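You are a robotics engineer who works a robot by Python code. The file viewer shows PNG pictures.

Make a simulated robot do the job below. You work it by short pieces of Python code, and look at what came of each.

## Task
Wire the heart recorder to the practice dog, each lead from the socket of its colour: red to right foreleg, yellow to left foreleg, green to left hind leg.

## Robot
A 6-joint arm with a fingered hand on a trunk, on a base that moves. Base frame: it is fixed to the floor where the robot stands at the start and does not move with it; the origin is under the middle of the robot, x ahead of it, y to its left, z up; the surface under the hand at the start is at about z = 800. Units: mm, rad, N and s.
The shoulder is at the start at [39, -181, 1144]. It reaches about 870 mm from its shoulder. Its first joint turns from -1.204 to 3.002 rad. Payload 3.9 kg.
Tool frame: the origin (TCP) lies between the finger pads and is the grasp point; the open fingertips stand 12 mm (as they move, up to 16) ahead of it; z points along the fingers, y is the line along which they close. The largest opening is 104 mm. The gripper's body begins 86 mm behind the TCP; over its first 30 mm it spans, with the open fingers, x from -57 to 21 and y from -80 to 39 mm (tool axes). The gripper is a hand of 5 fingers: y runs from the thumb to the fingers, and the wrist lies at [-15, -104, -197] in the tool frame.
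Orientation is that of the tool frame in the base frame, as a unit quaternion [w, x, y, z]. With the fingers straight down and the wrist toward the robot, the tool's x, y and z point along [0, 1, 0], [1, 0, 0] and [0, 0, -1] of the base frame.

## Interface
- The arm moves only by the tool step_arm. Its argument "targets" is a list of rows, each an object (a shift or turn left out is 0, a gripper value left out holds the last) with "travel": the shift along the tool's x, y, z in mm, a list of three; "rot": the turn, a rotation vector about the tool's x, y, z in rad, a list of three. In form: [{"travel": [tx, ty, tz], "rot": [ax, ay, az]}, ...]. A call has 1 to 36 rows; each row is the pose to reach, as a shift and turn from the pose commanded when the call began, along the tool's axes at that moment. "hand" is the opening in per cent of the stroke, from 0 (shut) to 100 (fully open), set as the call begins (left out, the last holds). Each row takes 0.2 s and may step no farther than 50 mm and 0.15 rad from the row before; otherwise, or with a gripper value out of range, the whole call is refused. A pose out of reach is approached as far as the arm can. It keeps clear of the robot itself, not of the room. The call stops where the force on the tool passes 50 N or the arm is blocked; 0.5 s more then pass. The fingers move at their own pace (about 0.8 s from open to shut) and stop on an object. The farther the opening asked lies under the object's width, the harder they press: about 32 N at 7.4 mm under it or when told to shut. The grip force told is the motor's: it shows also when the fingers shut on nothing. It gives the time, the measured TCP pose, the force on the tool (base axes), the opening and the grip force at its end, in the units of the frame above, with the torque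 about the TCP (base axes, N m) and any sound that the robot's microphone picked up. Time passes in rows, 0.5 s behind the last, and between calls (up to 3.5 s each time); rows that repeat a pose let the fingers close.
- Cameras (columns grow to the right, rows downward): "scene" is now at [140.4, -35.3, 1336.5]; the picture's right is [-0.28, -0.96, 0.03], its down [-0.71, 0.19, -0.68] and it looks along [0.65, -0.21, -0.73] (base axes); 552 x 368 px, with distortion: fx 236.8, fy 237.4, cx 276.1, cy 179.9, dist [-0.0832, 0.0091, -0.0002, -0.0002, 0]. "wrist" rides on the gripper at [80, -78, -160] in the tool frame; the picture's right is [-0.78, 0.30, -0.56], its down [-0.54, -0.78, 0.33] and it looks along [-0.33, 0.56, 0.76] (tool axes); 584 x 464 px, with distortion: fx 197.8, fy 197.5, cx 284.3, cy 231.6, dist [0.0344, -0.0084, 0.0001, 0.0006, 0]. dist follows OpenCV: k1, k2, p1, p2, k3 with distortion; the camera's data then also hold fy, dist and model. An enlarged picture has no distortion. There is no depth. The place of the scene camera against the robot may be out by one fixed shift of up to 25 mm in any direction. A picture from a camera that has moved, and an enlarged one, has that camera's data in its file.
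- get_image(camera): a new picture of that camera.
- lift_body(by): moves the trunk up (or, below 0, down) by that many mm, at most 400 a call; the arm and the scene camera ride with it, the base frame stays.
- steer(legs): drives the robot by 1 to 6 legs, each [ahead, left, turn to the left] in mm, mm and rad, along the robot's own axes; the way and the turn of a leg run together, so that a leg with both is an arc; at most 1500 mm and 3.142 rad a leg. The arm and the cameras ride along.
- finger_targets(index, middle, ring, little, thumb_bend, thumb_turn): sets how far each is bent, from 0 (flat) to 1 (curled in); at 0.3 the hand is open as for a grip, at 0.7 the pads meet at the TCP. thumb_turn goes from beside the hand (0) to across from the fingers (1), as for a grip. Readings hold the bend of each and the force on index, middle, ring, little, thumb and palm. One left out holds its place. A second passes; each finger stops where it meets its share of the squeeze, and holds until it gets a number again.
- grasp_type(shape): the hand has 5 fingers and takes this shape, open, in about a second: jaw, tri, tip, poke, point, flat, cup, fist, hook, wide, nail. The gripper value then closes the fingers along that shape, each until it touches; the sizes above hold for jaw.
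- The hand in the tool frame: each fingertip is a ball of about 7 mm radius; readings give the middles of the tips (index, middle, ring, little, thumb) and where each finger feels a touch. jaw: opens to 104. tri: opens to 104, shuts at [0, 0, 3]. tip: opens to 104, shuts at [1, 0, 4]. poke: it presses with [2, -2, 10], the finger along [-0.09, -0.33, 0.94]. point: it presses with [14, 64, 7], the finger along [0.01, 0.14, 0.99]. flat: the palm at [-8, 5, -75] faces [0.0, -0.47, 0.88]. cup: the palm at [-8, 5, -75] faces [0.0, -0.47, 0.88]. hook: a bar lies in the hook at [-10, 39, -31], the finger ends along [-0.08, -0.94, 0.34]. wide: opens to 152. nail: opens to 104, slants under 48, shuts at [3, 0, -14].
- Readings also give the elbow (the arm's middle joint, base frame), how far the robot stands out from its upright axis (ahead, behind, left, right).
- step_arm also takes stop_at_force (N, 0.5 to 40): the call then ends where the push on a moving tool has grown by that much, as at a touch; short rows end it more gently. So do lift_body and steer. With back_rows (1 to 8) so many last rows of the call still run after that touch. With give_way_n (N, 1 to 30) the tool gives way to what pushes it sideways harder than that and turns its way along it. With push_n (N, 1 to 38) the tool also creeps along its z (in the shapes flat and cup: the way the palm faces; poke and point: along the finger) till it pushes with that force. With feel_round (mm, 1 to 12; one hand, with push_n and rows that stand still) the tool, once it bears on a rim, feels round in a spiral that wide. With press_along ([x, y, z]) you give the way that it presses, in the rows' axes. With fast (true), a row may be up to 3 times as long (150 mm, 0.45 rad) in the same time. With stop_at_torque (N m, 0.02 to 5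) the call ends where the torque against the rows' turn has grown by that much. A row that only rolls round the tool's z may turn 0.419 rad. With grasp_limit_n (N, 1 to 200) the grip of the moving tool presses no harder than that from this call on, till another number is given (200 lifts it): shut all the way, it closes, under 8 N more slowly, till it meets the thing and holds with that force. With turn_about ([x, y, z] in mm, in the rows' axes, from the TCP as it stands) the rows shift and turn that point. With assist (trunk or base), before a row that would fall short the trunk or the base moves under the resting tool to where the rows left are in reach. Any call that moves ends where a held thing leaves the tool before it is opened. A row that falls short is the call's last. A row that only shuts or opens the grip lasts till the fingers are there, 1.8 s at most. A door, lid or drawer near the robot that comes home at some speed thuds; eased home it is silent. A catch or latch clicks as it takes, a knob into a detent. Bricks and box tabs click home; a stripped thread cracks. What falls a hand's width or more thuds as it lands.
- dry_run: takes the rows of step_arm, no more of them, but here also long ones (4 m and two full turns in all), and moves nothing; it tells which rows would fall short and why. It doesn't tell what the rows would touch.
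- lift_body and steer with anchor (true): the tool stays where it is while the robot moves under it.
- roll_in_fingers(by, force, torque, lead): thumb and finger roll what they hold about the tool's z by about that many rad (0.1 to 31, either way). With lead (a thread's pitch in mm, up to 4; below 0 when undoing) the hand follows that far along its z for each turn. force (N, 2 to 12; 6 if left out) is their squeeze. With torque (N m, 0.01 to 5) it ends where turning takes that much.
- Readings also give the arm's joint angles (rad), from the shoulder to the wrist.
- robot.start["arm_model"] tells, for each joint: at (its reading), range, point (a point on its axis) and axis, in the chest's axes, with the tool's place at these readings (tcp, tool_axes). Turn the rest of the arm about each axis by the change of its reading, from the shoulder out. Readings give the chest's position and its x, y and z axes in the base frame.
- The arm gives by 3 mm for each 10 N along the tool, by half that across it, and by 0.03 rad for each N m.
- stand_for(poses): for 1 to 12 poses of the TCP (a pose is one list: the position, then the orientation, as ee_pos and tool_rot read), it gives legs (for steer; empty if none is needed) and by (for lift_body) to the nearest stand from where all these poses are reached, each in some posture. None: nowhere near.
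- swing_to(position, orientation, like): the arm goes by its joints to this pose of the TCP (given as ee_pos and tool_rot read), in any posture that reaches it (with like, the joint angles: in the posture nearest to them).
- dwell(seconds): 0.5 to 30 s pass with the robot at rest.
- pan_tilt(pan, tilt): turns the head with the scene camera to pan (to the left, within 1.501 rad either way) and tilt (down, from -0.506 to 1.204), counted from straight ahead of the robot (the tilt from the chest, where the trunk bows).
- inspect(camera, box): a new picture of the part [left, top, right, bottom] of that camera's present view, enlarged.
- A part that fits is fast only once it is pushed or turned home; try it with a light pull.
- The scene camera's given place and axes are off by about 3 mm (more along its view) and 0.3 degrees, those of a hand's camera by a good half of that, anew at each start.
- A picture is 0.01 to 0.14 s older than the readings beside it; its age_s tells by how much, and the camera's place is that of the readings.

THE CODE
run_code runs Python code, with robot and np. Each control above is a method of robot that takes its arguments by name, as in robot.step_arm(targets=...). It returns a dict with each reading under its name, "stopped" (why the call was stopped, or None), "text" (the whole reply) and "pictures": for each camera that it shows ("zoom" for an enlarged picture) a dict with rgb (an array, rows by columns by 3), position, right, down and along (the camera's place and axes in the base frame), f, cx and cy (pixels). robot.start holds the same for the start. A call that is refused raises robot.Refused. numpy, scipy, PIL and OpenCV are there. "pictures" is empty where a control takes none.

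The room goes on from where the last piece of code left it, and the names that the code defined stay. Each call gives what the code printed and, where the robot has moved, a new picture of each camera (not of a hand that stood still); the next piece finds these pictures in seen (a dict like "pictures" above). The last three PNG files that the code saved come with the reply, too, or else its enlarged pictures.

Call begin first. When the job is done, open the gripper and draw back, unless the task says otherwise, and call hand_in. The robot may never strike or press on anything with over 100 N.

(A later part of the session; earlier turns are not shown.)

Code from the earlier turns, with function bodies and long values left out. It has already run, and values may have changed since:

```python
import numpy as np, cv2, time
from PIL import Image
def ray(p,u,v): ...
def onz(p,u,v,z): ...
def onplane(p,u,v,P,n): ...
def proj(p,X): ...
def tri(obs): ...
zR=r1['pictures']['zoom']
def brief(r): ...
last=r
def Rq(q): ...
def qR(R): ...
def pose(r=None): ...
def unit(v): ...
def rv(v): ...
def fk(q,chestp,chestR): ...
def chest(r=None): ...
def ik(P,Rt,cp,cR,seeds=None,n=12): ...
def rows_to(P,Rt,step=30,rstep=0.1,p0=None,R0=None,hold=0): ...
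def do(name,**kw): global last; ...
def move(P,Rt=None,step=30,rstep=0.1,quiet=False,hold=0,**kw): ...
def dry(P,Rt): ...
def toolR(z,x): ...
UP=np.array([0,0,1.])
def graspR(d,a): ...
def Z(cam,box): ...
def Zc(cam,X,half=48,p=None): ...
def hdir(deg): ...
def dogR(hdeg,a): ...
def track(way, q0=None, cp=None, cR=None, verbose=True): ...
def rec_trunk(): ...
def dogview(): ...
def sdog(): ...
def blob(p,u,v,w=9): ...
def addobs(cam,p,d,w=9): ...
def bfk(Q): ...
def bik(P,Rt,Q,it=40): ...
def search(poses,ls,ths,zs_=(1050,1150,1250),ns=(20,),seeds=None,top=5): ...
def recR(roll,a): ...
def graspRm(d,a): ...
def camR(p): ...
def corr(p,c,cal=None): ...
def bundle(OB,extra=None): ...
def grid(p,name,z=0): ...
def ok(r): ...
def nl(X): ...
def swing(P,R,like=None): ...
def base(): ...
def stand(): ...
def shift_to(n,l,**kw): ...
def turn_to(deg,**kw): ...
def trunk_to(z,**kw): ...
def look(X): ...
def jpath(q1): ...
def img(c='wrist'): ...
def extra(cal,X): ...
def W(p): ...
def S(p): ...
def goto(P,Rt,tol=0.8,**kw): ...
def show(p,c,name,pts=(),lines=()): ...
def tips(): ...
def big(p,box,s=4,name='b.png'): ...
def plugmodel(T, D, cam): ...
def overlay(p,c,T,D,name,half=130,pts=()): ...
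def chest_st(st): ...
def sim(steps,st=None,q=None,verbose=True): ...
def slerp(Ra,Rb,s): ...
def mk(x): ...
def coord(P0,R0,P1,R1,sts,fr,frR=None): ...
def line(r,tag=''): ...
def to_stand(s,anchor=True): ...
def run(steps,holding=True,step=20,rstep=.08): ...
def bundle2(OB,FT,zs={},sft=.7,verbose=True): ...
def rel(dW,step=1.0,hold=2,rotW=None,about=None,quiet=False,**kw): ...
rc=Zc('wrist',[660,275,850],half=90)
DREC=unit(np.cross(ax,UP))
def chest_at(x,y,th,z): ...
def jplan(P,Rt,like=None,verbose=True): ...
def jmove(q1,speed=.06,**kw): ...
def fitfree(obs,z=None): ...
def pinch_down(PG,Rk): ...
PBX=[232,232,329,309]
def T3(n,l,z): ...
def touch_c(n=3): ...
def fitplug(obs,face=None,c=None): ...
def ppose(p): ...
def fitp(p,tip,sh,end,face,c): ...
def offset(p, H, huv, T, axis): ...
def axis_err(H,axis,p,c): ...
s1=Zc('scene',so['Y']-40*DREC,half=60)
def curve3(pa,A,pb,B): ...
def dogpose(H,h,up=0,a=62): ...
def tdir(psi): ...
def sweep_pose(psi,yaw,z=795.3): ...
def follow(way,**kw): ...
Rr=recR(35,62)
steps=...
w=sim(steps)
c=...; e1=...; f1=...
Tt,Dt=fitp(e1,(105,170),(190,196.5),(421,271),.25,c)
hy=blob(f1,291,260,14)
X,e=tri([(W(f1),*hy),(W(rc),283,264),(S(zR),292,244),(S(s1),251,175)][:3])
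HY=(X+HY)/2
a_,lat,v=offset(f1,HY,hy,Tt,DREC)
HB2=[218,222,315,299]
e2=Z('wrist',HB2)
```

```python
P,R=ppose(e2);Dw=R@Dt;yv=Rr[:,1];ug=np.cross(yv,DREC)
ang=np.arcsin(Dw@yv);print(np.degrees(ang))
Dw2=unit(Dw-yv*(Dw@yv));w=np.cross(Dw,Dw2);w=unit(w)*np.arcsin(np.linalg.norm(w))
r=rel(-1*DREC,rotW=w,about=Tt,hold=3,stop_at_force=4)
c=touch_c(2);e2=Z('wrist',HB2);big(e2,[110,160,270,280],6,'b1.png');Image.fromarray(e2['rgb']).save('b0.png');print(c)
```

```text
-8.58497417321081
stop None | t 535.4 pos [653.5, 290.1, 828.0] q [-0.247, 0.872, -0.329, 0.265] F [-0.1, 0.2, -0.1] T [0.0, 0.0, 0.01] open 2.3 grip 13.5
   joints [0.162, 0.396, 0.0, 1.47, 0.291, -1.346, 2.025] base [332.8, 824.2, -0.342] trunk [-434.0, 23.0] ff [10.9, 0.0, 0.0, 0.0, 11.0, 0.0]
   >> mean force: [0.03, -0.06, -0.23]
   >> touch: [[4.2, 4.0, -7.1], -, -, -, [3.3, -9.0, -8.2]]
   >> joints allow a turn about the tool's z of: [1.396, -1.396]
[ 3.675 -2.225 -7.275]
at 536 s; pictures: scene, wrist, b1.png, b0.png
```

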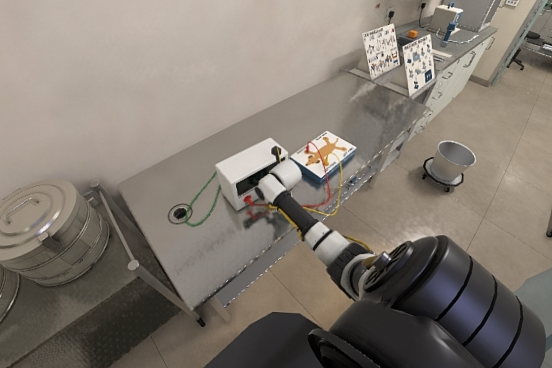

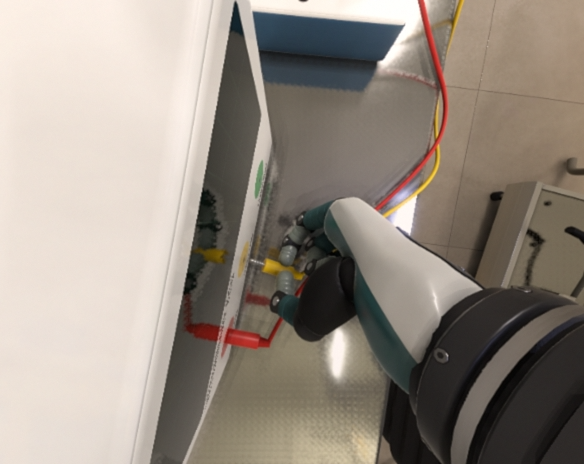

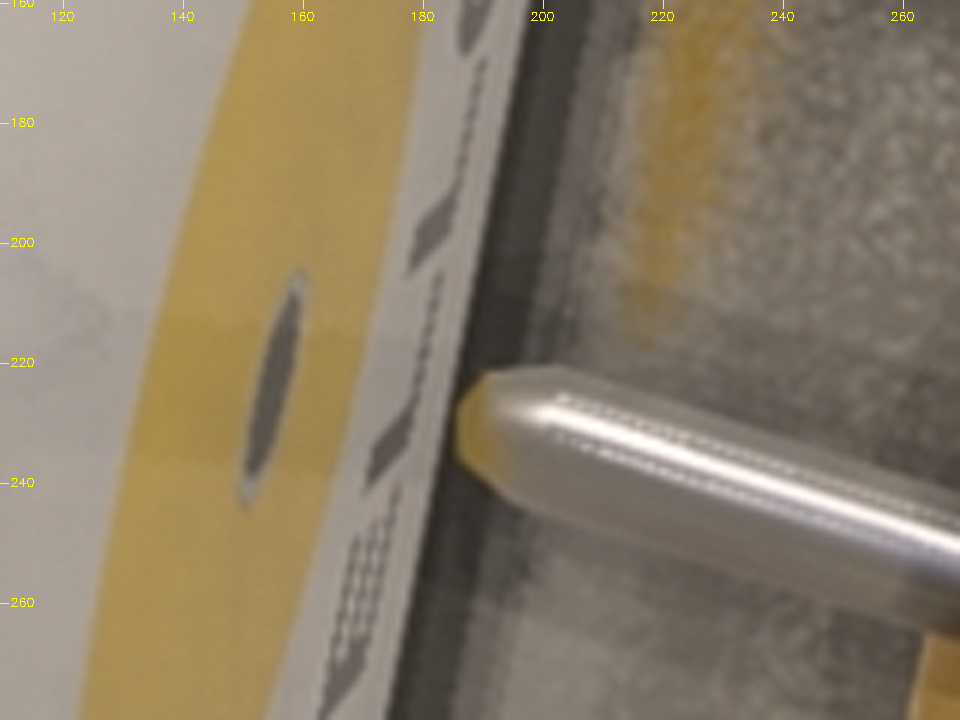

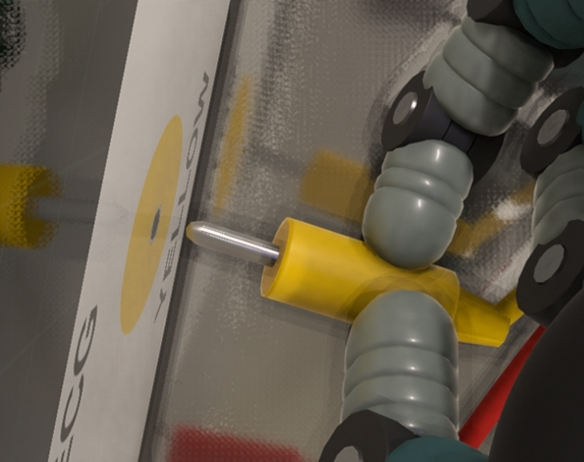

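```python
Tt,Dt=fitp(e2,(186,230),(275,257),(506,331),.25,c)
a_,lat,v=offset(e2,HY,(155,224.3),Tt,DREC)
r=rel(lat-1.5*v+DREC*(a_-1.3),step=1,hold=2,stop_at_force=3)
e2=Z('wrist',HB2);big(e2,[140,185,260,275],8,'b1.png')
```

```text
tip [33.944 -6.929 -1.542] dir [ 0.969 -0.151  0.194] a 78.7 side -8.7 pinch s 31.2 face 0.22 res [ 0.2 -0.1  0.3  0.5 -1.4 -0.5 -0.1  0.   0.5 -1. ]
along 4.4  away from camera -1.2  sideways 0.1   (hole vs model [ 0.7 -1.5 -0.1])
stop None | t 538.0 pos [656.5, 289.0, 830.9] q [-0.247, 0.872, -0.329, 0.265] F [0.8, 0.3, -1.7] T [0.0, 0.01, 0.01] open 2.3 grip 13.7
   joints [0.173, 0.396, 0.0, 1.464, 0.291, -1.351, 2.023] base [332.8, 824.2, -0.342] trunk [-434.0, 23.0] ff [11.0, 0.0, 0.0, 0.1, 10.9, 0.0]
   >> mean force: [-0.09, -0.43, -0.41]
   >> touch: [[4.7, 3.7, -6.9], -, -, -, [2.9, -8.4, -8.2]]
   >> joints allow a turn about the tool's z of: [1.396, -1.396]
at 538 s; pictures: scene, wrist, b1.png
```

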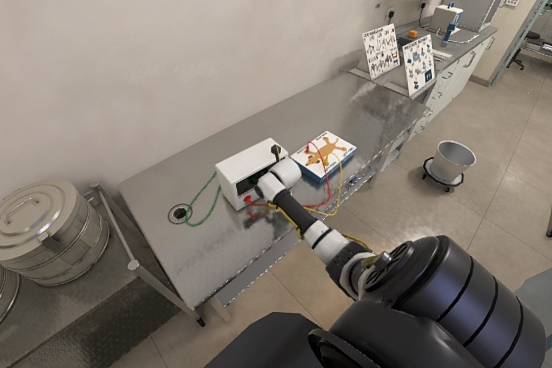

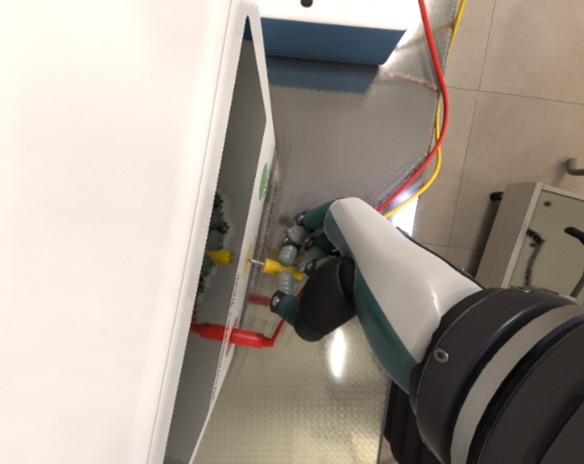

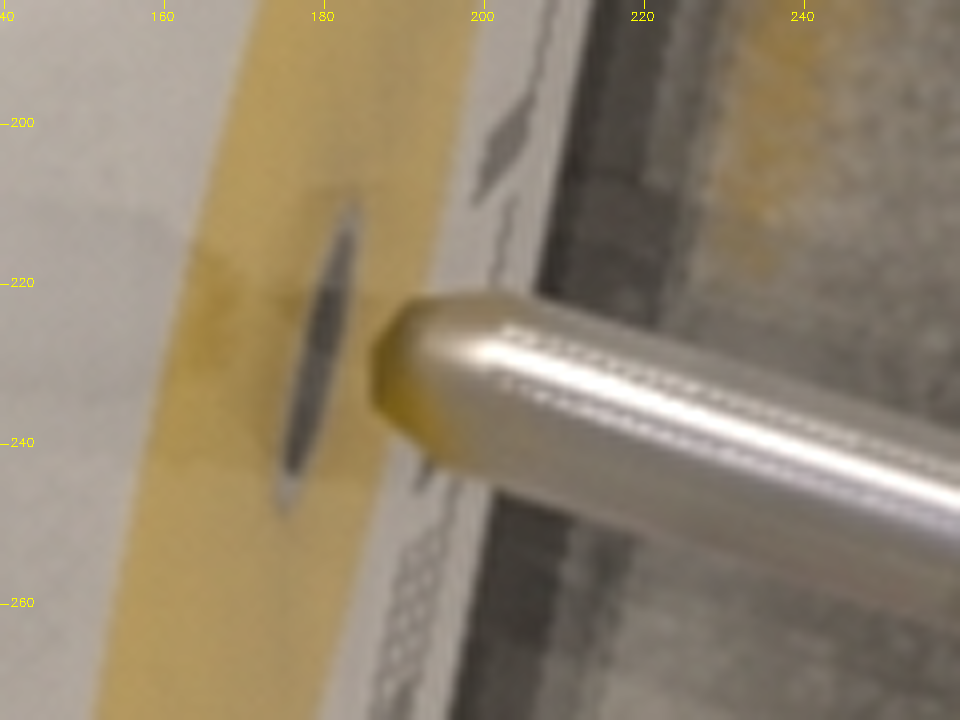

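```python
r=rel(DREC*3.3,step=.5,hold=3)
c=touch_c(1);e2=Z('wrist',HB2);big(e2,[150,185,310,305],6,'b1.png')
a_,lat=axis_err(HY,DREC,e2,c);Dw=ppose(e2)[1]@Dt;print(29*(Dw-DREC*(Dw@DREC)))
```

```text
stop None | t 540.1 pos [658.2, 286.9, 830.8] q [-0.247, 0.872, -0.329, 0.265] F [-0.6, 0.6, -0.5] T [-0.03, -0.03, 0.0] open 2.3 grip 13.4
   joints [0.187, 0.393, 0.0, 1.447, 0.29, -1.349, 2.016] base [332.8, 824.2, -0.342] trunk [-434.0, 23.0] ff [11.1, 0.1, 0.1, 0.0, 10.9, 0.0]
   >> mean force: [-1.16, 0.49, -0.24]
   >> touch: [[3.9, 4.6, -7.0], -, -, -, [2.3, -7.1, -8.0]]
   >> joints allow a turn about the tool's z of: [1.396, -1.396]
pinch to hole: along 28.0 across [-1.9 -4.3  7.2] 8.6
[-1.929 -4.381  6.938]
at 541 s; pictures: scene, wrist, b1.png
```

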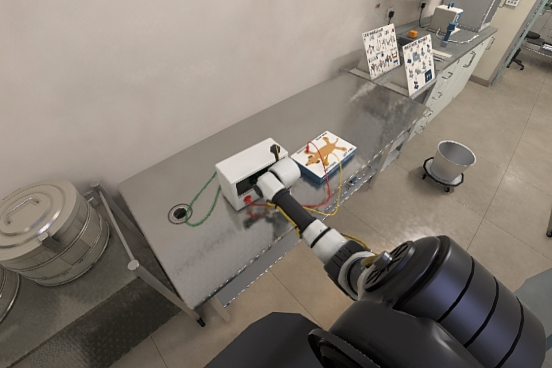

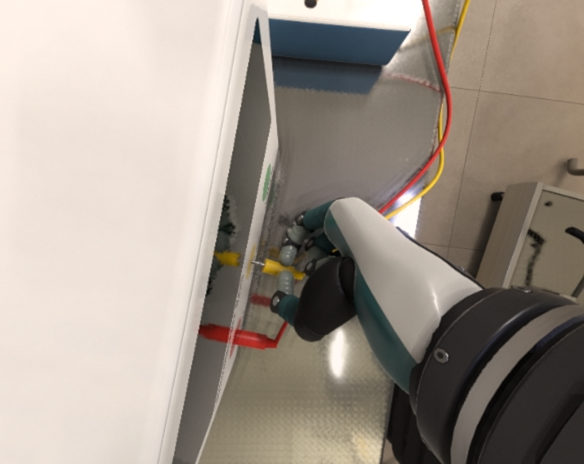

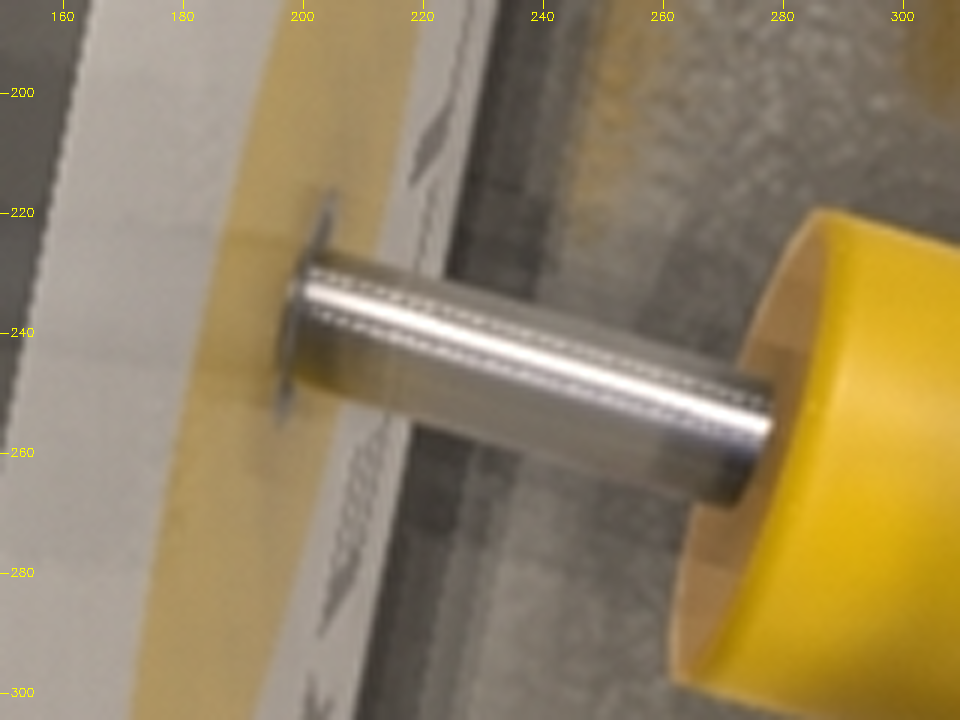

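```python
P,R=ppose(e2);Dw=R@Dt;w=np.cross(Dw,DREC);ang=np.arcsin(np.linalg.norm(w));w=unit(w);print(np.degrees(ang))
ab=Tt-1.0*Dt
r=rel(DREC*.3,rotW=w*np.radians(6),about=ab,hold=3,stop_at_force=6)
e0=Z('wrist',HB2)
if ok(r):
    r=rel(DREC*.5,rotW=w*np.radians(6),about=ab,hold=3,stop_at_force=6)
c=touch_c(2);e2=Z('wrist',HB2);a_,lat=axis_err(HY,DREC,e2,c);print(c)
s1=Zc('scene',HY+[0,0,80],half=46)
```

```text
16.89756288221417
stop None | t 542.2 pos [657.0, 285.8, 833.0] q [-0.257, 0.886, -0.317, 0.218] F [-0.2, 0.7, 0.6] T [-0.03, -0.04, 0.0] open 1.3 grip 13.2
   joints [0.248, 0.4, 0.0, 1.398, 0.316, -1.443, 1.925] base [332.8, 824.2, -0.342] trunk [-434.0, 23.0] ff [12.4, 0.1, 0.0, 0.0, 12.6, 0.0]
   >> mean force: [-0.28, 0.11, 0.07]
   >> touch: [[-0.5, 3.4, -6.8], -, -, -, [-1.7, -7.5, -7.6]]
   >> joints allow a turn about the tool's z of: [1.047, -1.396]
stop None | t 543.8 pos [655.9, 284.3, 836.3] q [-0.266, 0.899, -0.304, 0.167] F [-0.2, 1.4, -0.2] T [-0.02, -0.03, 0.0] open 1.3 grip 13.7
   joints [0.321, 0.396, 0.0, 1.325, 0.321, -1.532, 1.834] base [332.8, 824.2, -0.342] trunk [-434.0, 23.0] ff [12.3, 0.0, 0.1, 0.1, 12.7, 0.0]
   >> mean force: [-0.13, 0.06, -0.17]
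   >> touch: [[-0.3, 3.9, -7.1], -, -, -, [-2.1, -6.7, -7.9]]
   >> joints allow a turn about the tool's z of: [0.873, -1.571]
pinch to hole: along 32.8 across [-0.5 -1.1  0.6] 1.3
[-1.25  -1.375 -7.65 ]
at 545 s; pictures: scene, wrist, 581_zoom.png, 585_zoom.png, 587_zoom.png
```

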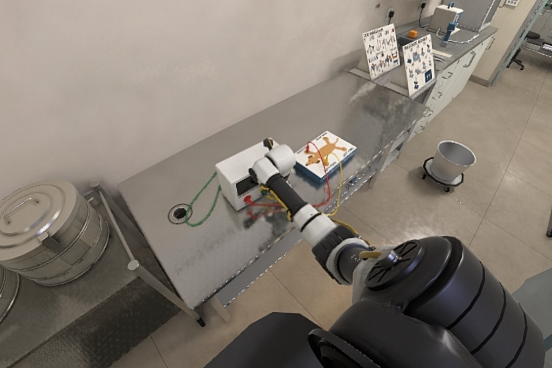

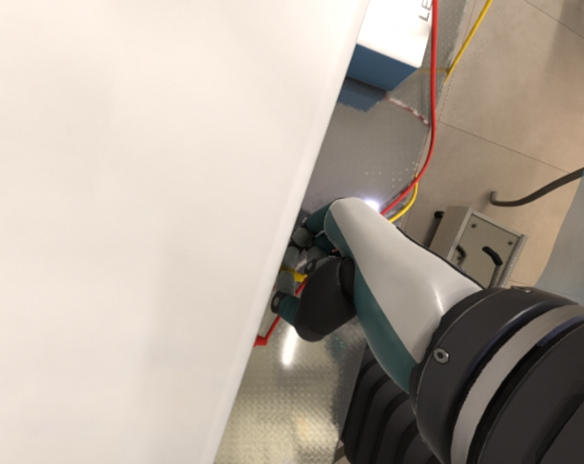

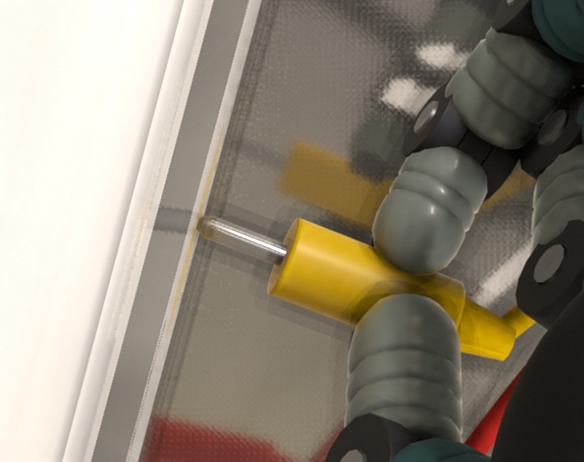

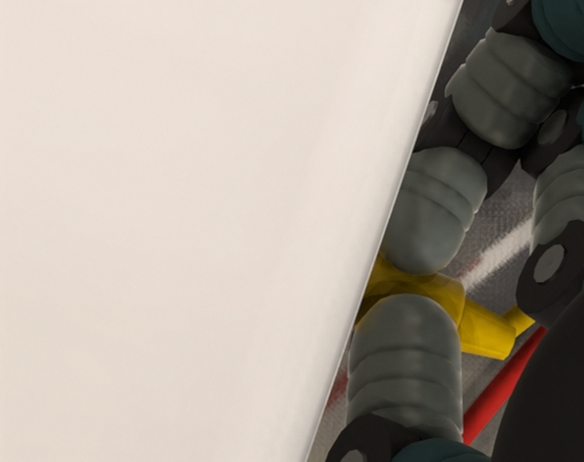

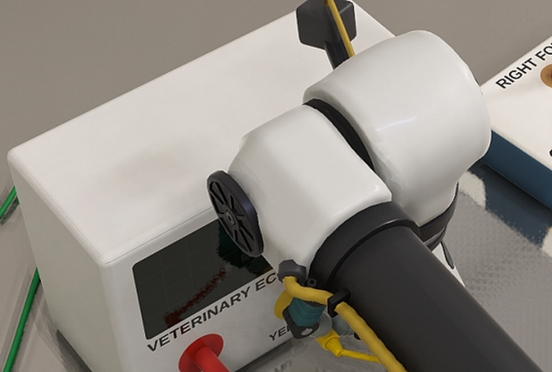

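```python
r=rel(-DREC*4,hold=1,quiet=True)
r=rel(DREC*0,rotW=-w*np.radians(12),about=Tt-3*Dt,hold=3,stop_at_force=6)
c=touch_c(2);e2=Z('wrist',HB2);big(e2,[130,170,310,305],5,'b1.png');Image.fromarray(e2['rgb']).save('b0.png');print(c,last['fingertips'])
```

```text
stop None | t 548.1 pos [655.6, 289.3, 831.6] q [-0.248, 0.873, -0.329, 0.262] F [-0.6, 0.7, 0.8] T [0.01, -0.04, -0.01] open 1.2 grip 13.3
   joints [0.176, 0.4, 0.0, 1.466, 0.298, -1.361, 2.019] base [332.8, 824.2, -0.342] trunk [-434.0, 23.0] ff [12.3, 0.0, 0.0, 0.1, 12.2, 0.0]
   >> mean force: [-0.1, 0.18, -0.17]
   >> touch: [[-0.2, 4.1, -6.7], -, -, -, [-0.7, -7.3, -7.8]]
   >> joints allow a turn about the tool's z of: [1.396, -1.396]
[-0.425 -1.575 -7.175] [[3.4, 6.9, -12.9], [-7.7, -1.3, -57.8], [-24.9, -3.3, -65.6], [-36.5, -6.0, -70.5], [-0.1, -11.4, -14.8]]
at 549 s; pictures: scene, wrist, b1.png, b0.png
```

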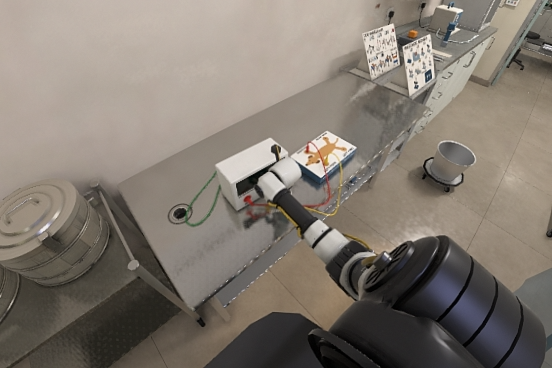

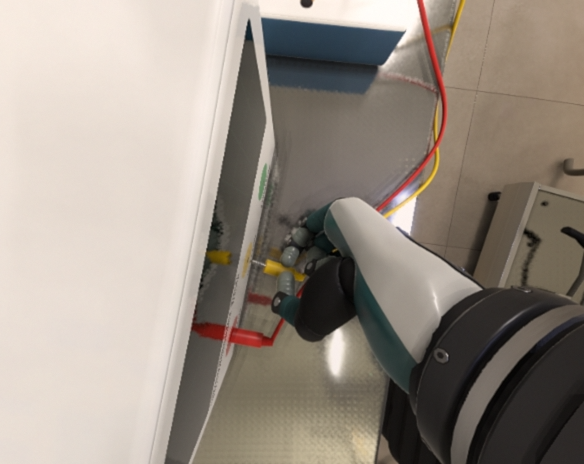

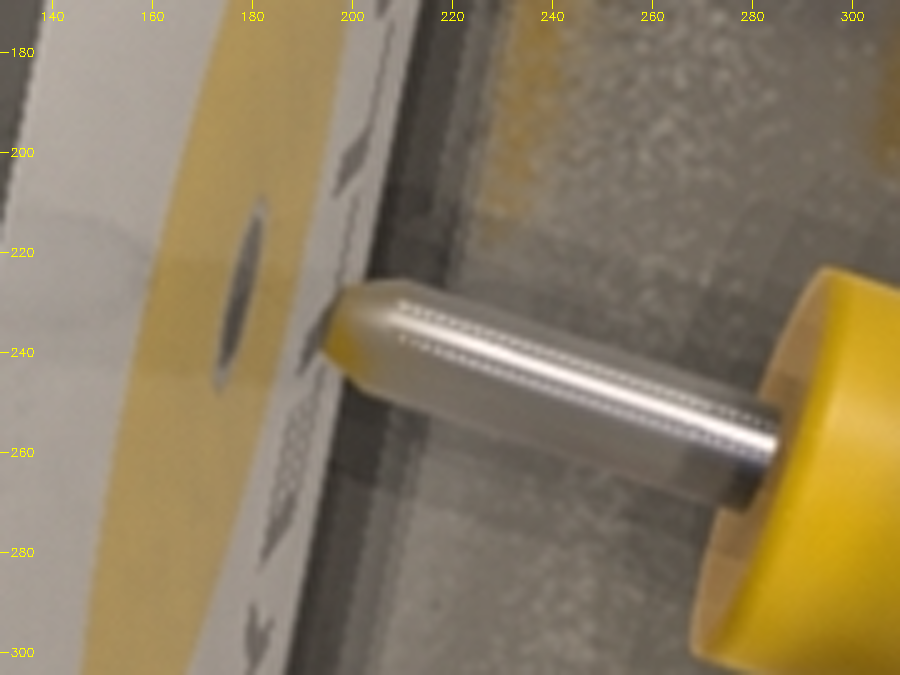

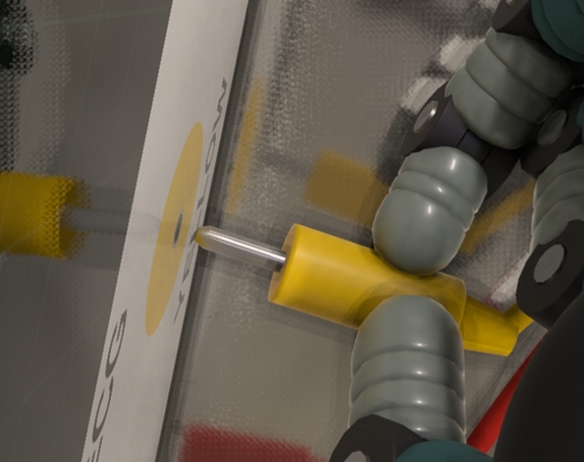

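```python
Tt,Dt=fitp(e2,(195,235),(282,262),(514,338),.19,c)
a_,lat,v=offset(e2,HY,(177.5,228.3),Tt,DREC);side=lat-v*(lat@v)
r=rel(side+DREC*1.5,step=.7,hold=1,quiet=True)
r=rel(DREC*4.3,step=.5,hold=3)
c=touch_c(1);e2=Z('wrist',HB2);big(e2,[160,190,320,310],6,'b1.png')
a_,lat=axis_err(HY,DREC,e2,c);Dw=ppose(e2)[1]@Dt;lat2=29*(Dw-DREC*(Dw@DREC));print(lat2)
```

```text
tip [31.699 -5.87   0.866] dir [ 0.962 -0.124  0.245] a 75.7 side -7.1 pinch s 33.4 face 0.17 res [-0.1 -0.2  0.7  0.6 -1.1 -0.6 -0.   0.2  0.2 -0.7]
along 2.6  away from camera -0.8  sideways -0.4   (hole vs model [-0.2 -0.1 -0.1])
stop None | t 552.8 pos [660.8, 285.9, 831.2] q [-0.248, 0.873, -0.329, 0.262] F [-1.3, 0.8, 0.6] T [0.0, 0.02, 0.02] open 0.9 grip 13.1
   joints [0.197, 0.394, 0.0, 1.436, 0.293, -1.354, 2.011] base [332.8, 824.2, -0.342] trunk [-434.0, 23.0] ff [15.3, 0.0, 0.1, 0.0, 15.0, 0.0]
   >> mean force: [-1.8, 0.94, -0.08]
   >> touch: [[0.0, 4.1, -7.3], -, -, -, [-1.7, -8.7, -8.7]]
   >> joints allow a turn about the tool's z of: [1.222, -1.396]
pinch to hole: along 28.7 across [-2.3 -5.2  7.7] 9.6
[-1.842 -4.183  5.129]
at 553 s; pictures: scene, wrist, b1.png
```

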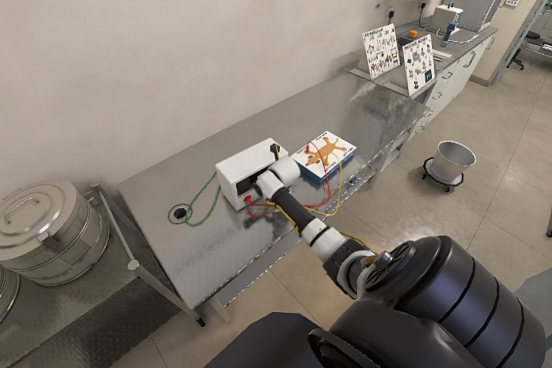

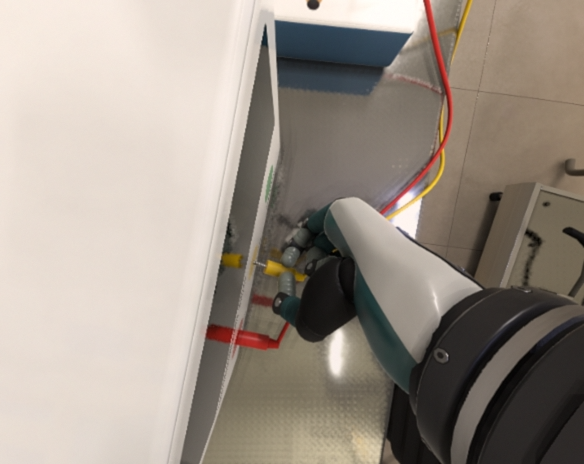

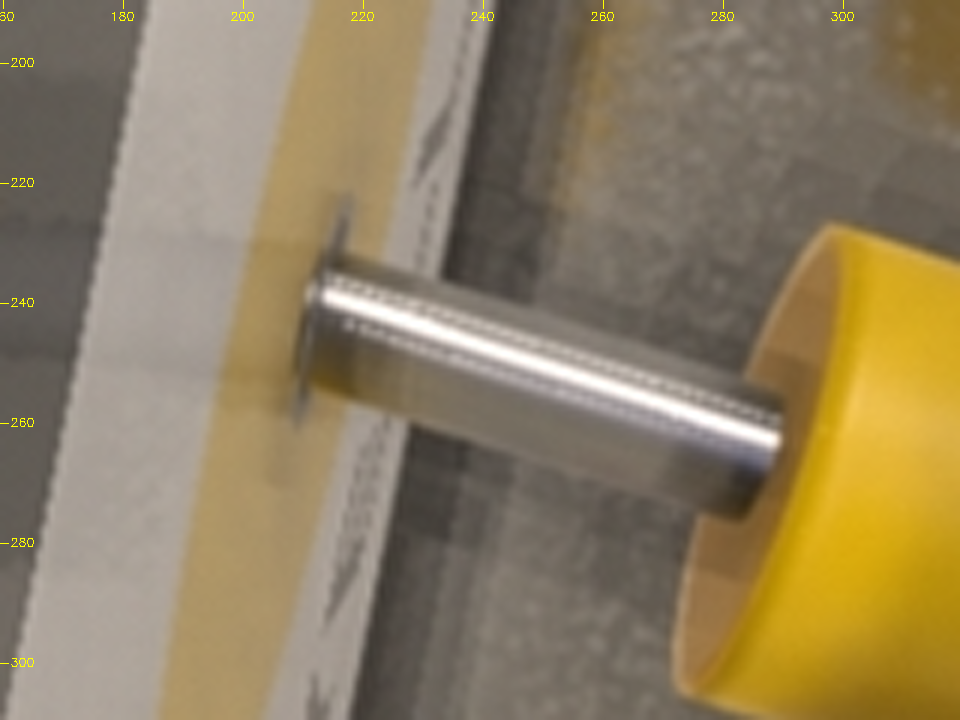

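```python
L=(lat+lat2)/2
r=rel(L*.5+DREC*.7,step=.6,hold=3)
e0=Z('wrist',HB2)
if ok(r):
    r=rel(L*.5+DREC*1.3,step=.6,hold=3)
c=touch_c(1);e2=Z('wrist',HB2);axis_err(HY,DREC,e2,c)
```

```text
stop None | t 555.9 pos [660.0, 282.7, 834.5] q [-0.248, 0.873, -0.33, 0.262] F [-2.3, -0.1, -0.9] T [0.03, -0.04, -0.04] open 0.0 grip 29.4
   joints [0.201, 0.401, 0.0, 1.44, 0.3, -1.361, 2.011] base [332.8, 824.2, -0.342] trunk [-434.0, 23.0] ff [25.7, 0.1, 0.1, 0.0, 24.5, 0.0]
   >> mean force: [-2.14, 0.78, -0.83]
   >> touch: [[0.1, 5.4, -7.5], -, -, -, [-1.4, -7.7, -8.0]]
   >> joints allow a turn about the tool's z of: [1.222, -1.396]
stop None | t 558.2 pos [660.3, 280.6, 837.4] q [-0.248, 0.873, -0.33, 0.261] F [-2.9, -0.6, -2.2] T [0.04, 0.0, -0.02] open 0.0 grip 30.1
   joints [0.204, 0.408, 0.0, 1.442, 0.307, -1.368, 2.009] base [332.8, 824.2, -0.342] trunk [-434.0, 23.0] ff [25.5, 0.0, 0.0, 0.1, 24.4, 0.0]
   >> mean force: [-2.92, 0.03, -1.69]
   >> touch: [[0.1, 6.0, -8.1], -, -, -, [-1.8, -7.2, -8.0]]
   >> joints allow a turn about the tool's z of: [1.222, -1.396]
pinch to hole: along 27.5 across [-0.  -0.1  1.4] 1.4
at 559 s; pictures: scene, wrist, 601_zoom.png, 604_zoom.png
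```

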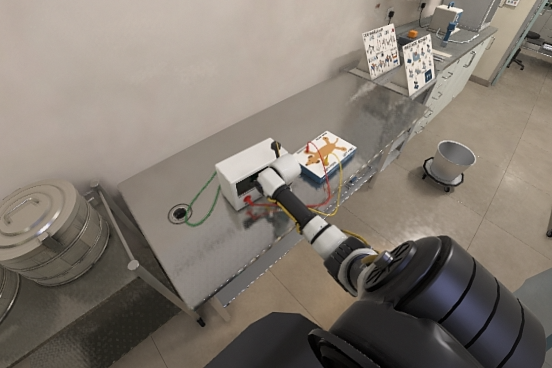

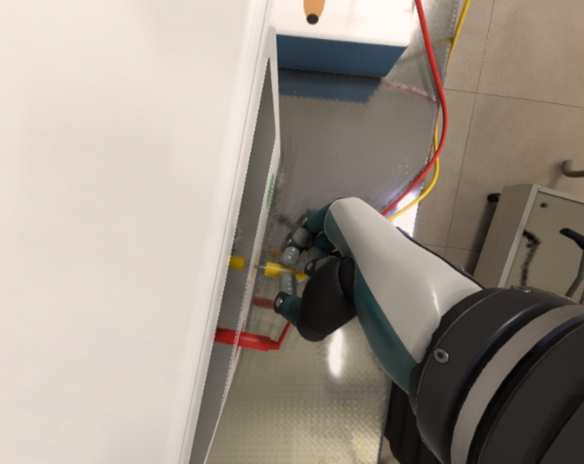

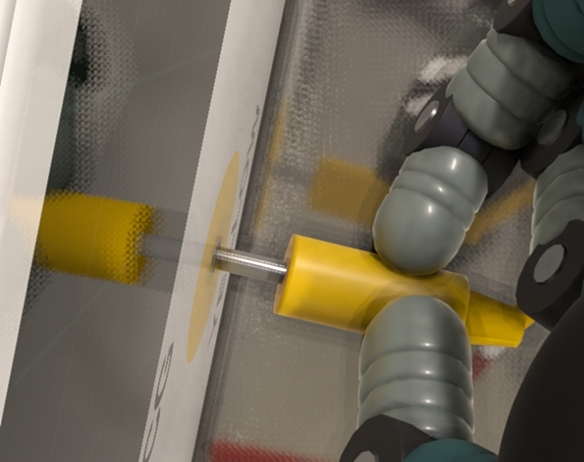

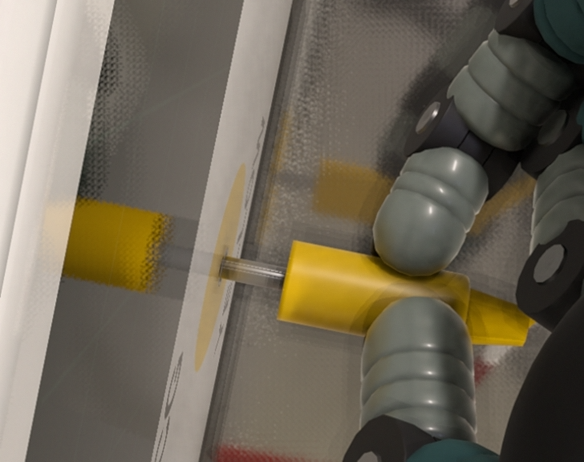

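```python
r=rel(DREC*6,step=.5,hold=3,stop_at_force=11)
e0=Z('wrist',HB2)
if ok(r):
    r=rel(DREC*5,step=.5,hold=3,stop_at_force=10)
c=touch_c(1);e2=Z('wrist',HB2);axis_err(HY,DREC,e2,c)
```

```text
stop None | t 562.1 pos [664.1, 278.8, 837.8] q [-0.248, 0.873, -0.329, 0.261] F [-5.4, 1.6, -1.6] T [-0.03, 0.03, 0.0] open 0.0 grip 30.3
   joints [0.223, 0.403, 0.0, 1.417, 0.304, -1.367, 2.0] base [332.7, 824.2, -0.342] trunk [-434.0, 23.0] ff [26.8, 0.1, 0.0, 0.0, 26.7, 0.0]
   >> mean force: [-5.47, 2.27, -0.88]
   >> touch: [[-0.4, 5.2, -6.7], -, -, -, [-2.3, -7.7, -8.1]]
   >> joints allow a turn about the tool's z of: [1.222, -1.396]
stop None | t 564.9 pos [665.5, 276.4, 837.4] q [-0.248, 0.872, -0.332, 0.26] F [-9.4, 4.6, -0.6] T [-0.02, -0.03, -0.05] open 0.0 grip 30.5
   joints [0.239, 0.4, 0.0, 1.398, 0.3, -1.365, 1.995] base [332.8, 824.2, -0.342] trunk [-434.0, 23.0] ff [27.1, 0.1, 0.0, 0.0, 28.0, 0.0]
   >> mean force: [-9.57, 3.95, 0.19]
   >> touch: [[0.2, 5.1, -6.1], -, -, -, [-3.3, -6.4, -7.4]]
   >> joints allow a turn about the tool's z of: [1.222, -1.396]
pinch to hole: along 20.5 across [0.5 1.  1.6] 1.9
at 565 s; pictures: scene, wrist, 607_zoom.png, 610_zoom.png
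```

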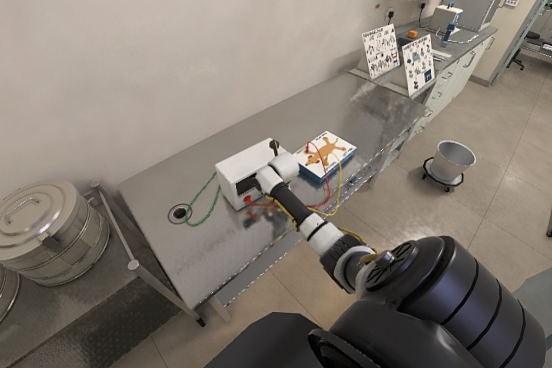

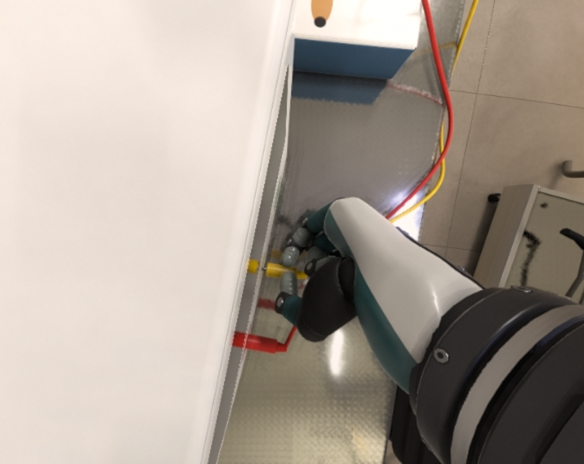

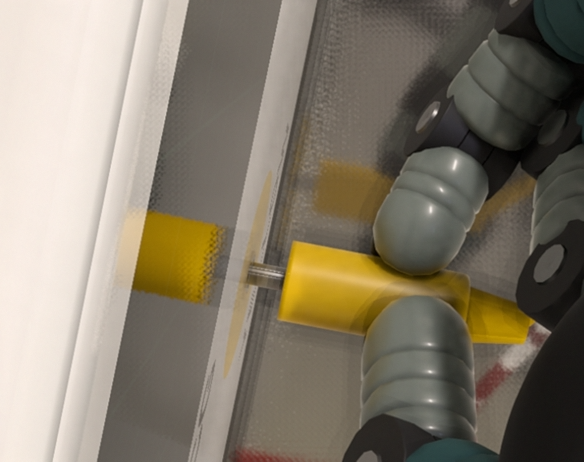

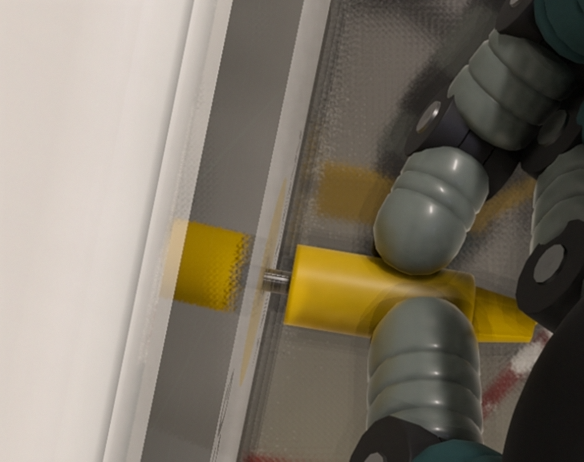

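```python
r=rel(DREC*4.5,step=.5,hold=3,stop_at_force=7)
e0=Z('wrist',HB2)
if ok(r):
    r=rel(DREC*2.5,step=.5,hold=3,stop_at_force=6)
    e2=Z('wrist',HB2)
```

```text
stop None | t 568.0 pos [669.4, 274.5, 837.4] q [-0.248, 0.873, -0.33, 0.261] F [-8.5, 2.3, 1.3] T [-0.01, 0.0, -0.04] open 0.0 grip 30.2
   joints [0.255, 0.394, 0.0, 1.381, 0.295, -1.361, 1.99] base [332.7, 824.2, -0.342] trunk [-434.0, 23.0] ff [27.6, 0.0, 0.0, 0.0, 27.9, 0.1]
   >> mean force: [-9.43, 3.04, 0.83]
   >> touch: [[0.4, 5.6, -7.1], -, -, -, [-3.5, -6.6, -7.9]]
   >> joints allow a turn about the tool's z of: [1.047, -1.396]
   >> heard: snap
stop stopped in row 5: the force on the tool changed by as much as was asked; the commanded pose now lies on the row's line, as far along as the tool got | t 569.6 pos [669.4, 274.7, 837.5] q [-0.248, 0.872, -0.33, 0.262] F [-5.5, 2.7, 0.9] T [-0.02, 0.01, -0.03] open 0.0 grip 30.1
   joints [0.248, 0.396, 0.0, 1.388, 0.297, -1.36, 1.99] base [332.9, 824.1, -0.342] trunk [-434.0, 23.0] ff [27.1, 0.0, 0.0, 0.0, 29.0, 0.0]
   >> touch: [[0.0, 3.7, -6.7], -, -, -, [-4.0, -7.4, -7.9]]
   >> joints allow a turn about the tool's z of: [1.222, -1.396]
   >> stopped in row 5: the force on the tool changed by as much as was asked; the commanded pose now lies on the row's line, as far along as the tool got
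at 570 s; pictures: scene, wrist, 613_zoom.png, 615_zoom.png
```

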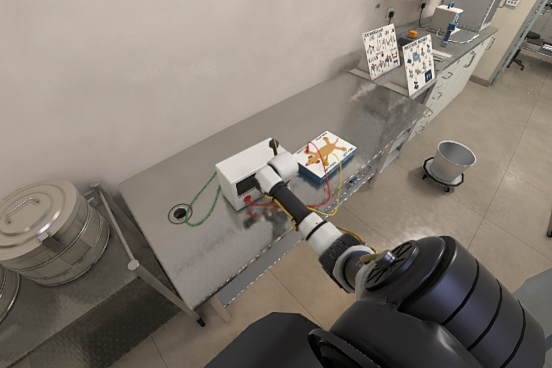

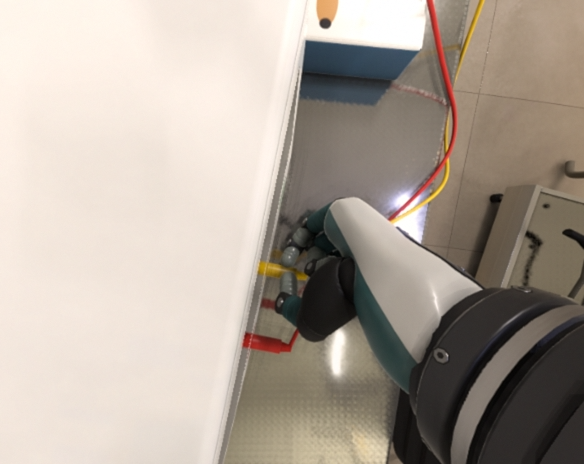

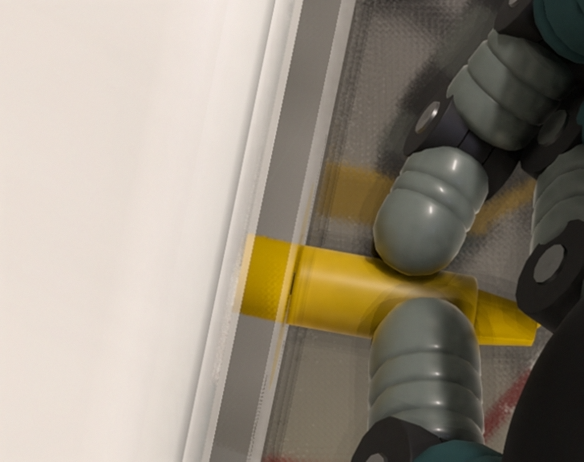

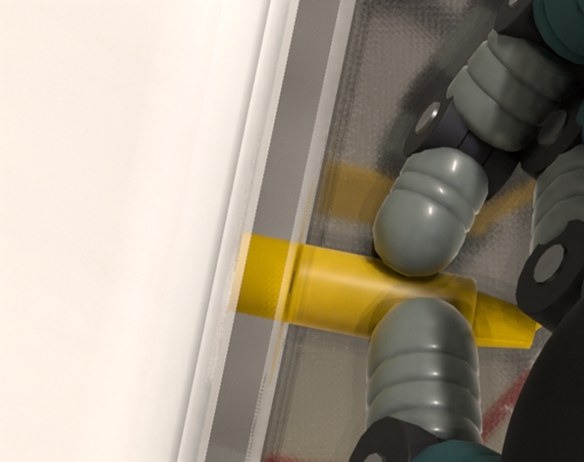

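```python
def release_rec():
    r=rel(-DREC*2.3,step=.7,hold=3)
    r=do('step_arm',targets=[{}]*5,hand=24);brief(r)
    P,R=pose();ug=unit(-R[:,2]+DREC*(R[:,2]@DREC))
    r=move(P+ug*30-DREC*6,R,step=5,stop_at_force=5)
    if ok(r): r=move(P+ug*40-DREC*45+UP*110,Rr,step=15,stop_at_force=6)
    return r
r=release_rec()
f1=Zc('wrist',HY-20*DREC,half=70);s1=Zc('scene',HY-40*DREC,half=60);g1=Zc('scene',T3(740,620,806),half=70)
```

```text
stop None | t 571.1 pos [669.2, 275.8, 838.7] q [-0.248, 0.872, -0.33, 0.263] F [-0.1, 2.1, 1.7] T [-0.05, 0.01, 0.02] open 0.0 grip 29.8
   joints [0.243, 0.4, 0.0, 1.396, 0.3, -1.36, 1.991] base [332.8, 824.2, -0.342] trunk [-434.0, 23.0] ff [27.2, 0.0, 0.0, 0.0, 29.2, 0.0]
   >> mean force: [-1.46, 0.89, 1.33]
   >> touch: [[-0.2, 3.5, -6.8], -, -, -, [-3.1, -6.3, -7.6]]
   >> joints allow a turn about the tool's z of: [1.222, -1.396]
stop None | t 573.1 pos [669.7, 275.9, 837.4] q [-0.248, 0.873, -0.329, 0.262] F [0.5, -0.4, -0.8] T [-0.04, -0.02, -0.02] open 24.9 grip 0.1
   joints [0.244, 0.398, 0.0, 1.393, 0.298, -1.36, 1.991] base [332.8, 824.2, -0.342] trunk [-434.0, 23.0] ff [0.0, 0.0, 0.0, 0.0, 0.0, 0.1]
   >> mean force: [-0.28, 0.35, 0.64]
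   >> joints allow a turn about the tool's z of: [1.222, -1.396]
stop None | t 575.2 pos [657.7, 263.7, 862.8] q [-0.247, 0.872, -0.33, 0.263] F [0.5, 0.1, -0.4] T [-0.02, -0.01, -0.04] open 24.9 grip 0.2
   joints [0.222, 0.468, 0.0, 1.475, 0.365, -1.417, 2.012] base [332.8, 824.2, -0.342] trunk [-434.0, 23.0] ff [0.1, 0.0, 0.0, 0.0, 0.1, 0.1]
   >> joints allow a turn about the tool's z of: [1.222, -1.396]
stop None | t 580.5 pos [618.9, 273.9, 980.4] q [-0.236, 0.89, -0.263, 0.286] F [0.2, 1.3, -0.1] T [-0.02, -0.01, 0.03] open 24.9 grip 0.2
   joints [0.009, 0.822, 0.0, 1.948, 0.639, -1.501, 2.201] base [332.8, 824.2, -0.342] trunk [-434.0, 23.0] ff [0.1, 0.1, 0.1, 0.1, 0.0, 0.1]
   >> joints allow a turn about the tool's z of: [1.047, -1.396]
at 581 s; pictures: scene, wrist, 622_zoom.png, 624_zoom.png, 626_zoom.png
```

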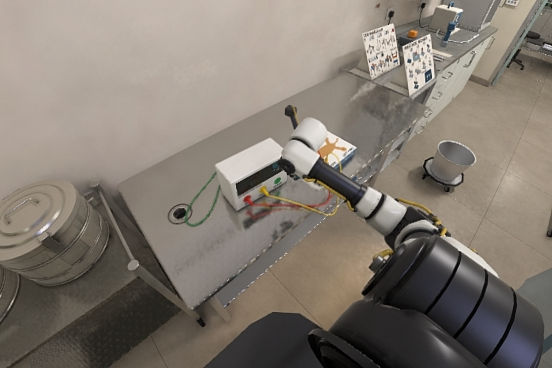

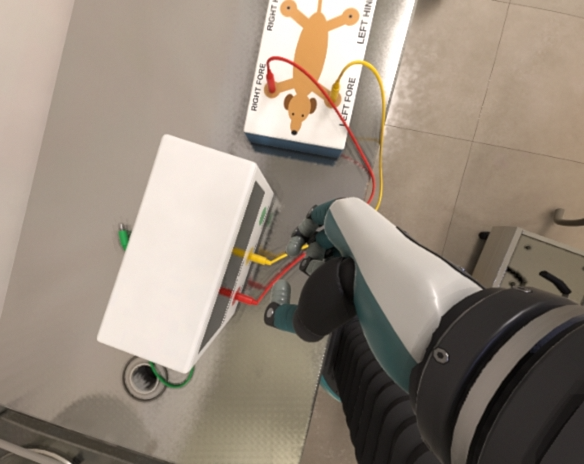

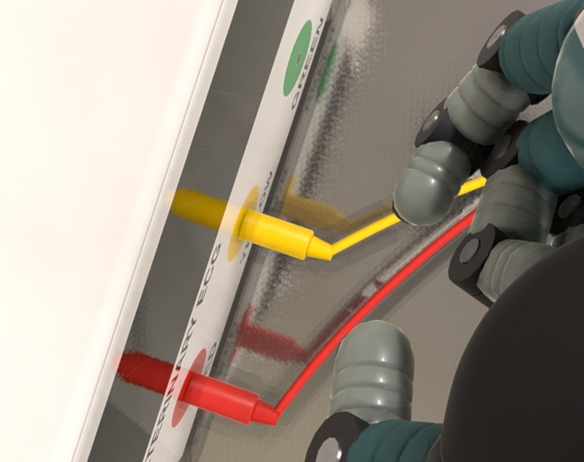

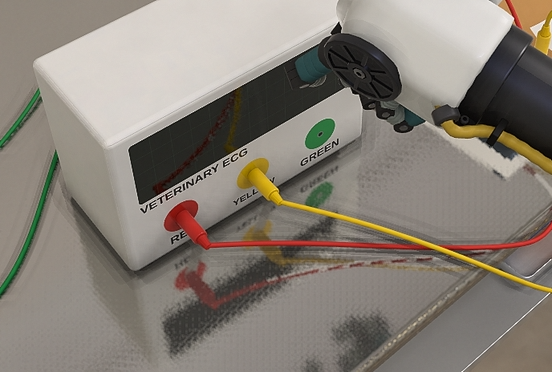

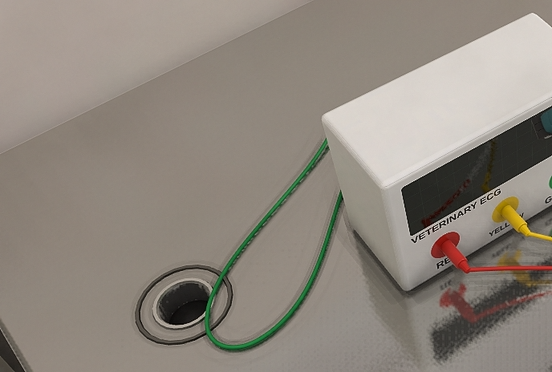

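```python
P,R=pose();st=stand()
steps=[('arm',P+[0,0,50],R),('arm',T3(680,560,1050),recR(25,60))]
w=sim(steps)
if w and w>.15 and run(steps,holding=False):
    g2=Zc('wrist',T3(780,510,806),half=50);g3=Z('wrist',[0,60,330,464])
```

```text
arm [  39.4  888.    -0.1 1330.4] tcp [ 492.  464. 1030.] q [ 0.03  0.96  0.    2.02  0.77 -1.54  2.29] margin 0.46 sv 0.16 jump 0.07 elbow [  84.  434. 1144.] lowest over table 9999
arm [  39.4  888.    -0.1 1330.4] tcp [ 680.  560. 1050.] q [ 0.76  0.11  0.    1.28 -0.17 -1.63  1.81] margin 0.21 sv 0.23 jump 0.21 elbow [ 298.  666. 1115.] lowest over table 1115
arm stop None pos [619.4, 273.2, 1031.0] F [-0.1, -0.4, 0.2] ff 0.0 0.0 q [ 0.03  0.96  0.    2.04  0.77 -1.55  2.3 ] stand [  39.4  888.    -0.1 1330.3] []
arm stop None pos [826.1, 301.3, 1050.8] F [0.1, 0.2, 0.6] ff 0.0 0.0 q [ 0.76  0.12  0.    1.31 -0.17 -1.64  1.81] stand [  39.4  888.    -0.1 1331.5] []
at 585 s; pictures: scene, wrist, 631_zoom.png, 632_zoom.png
```

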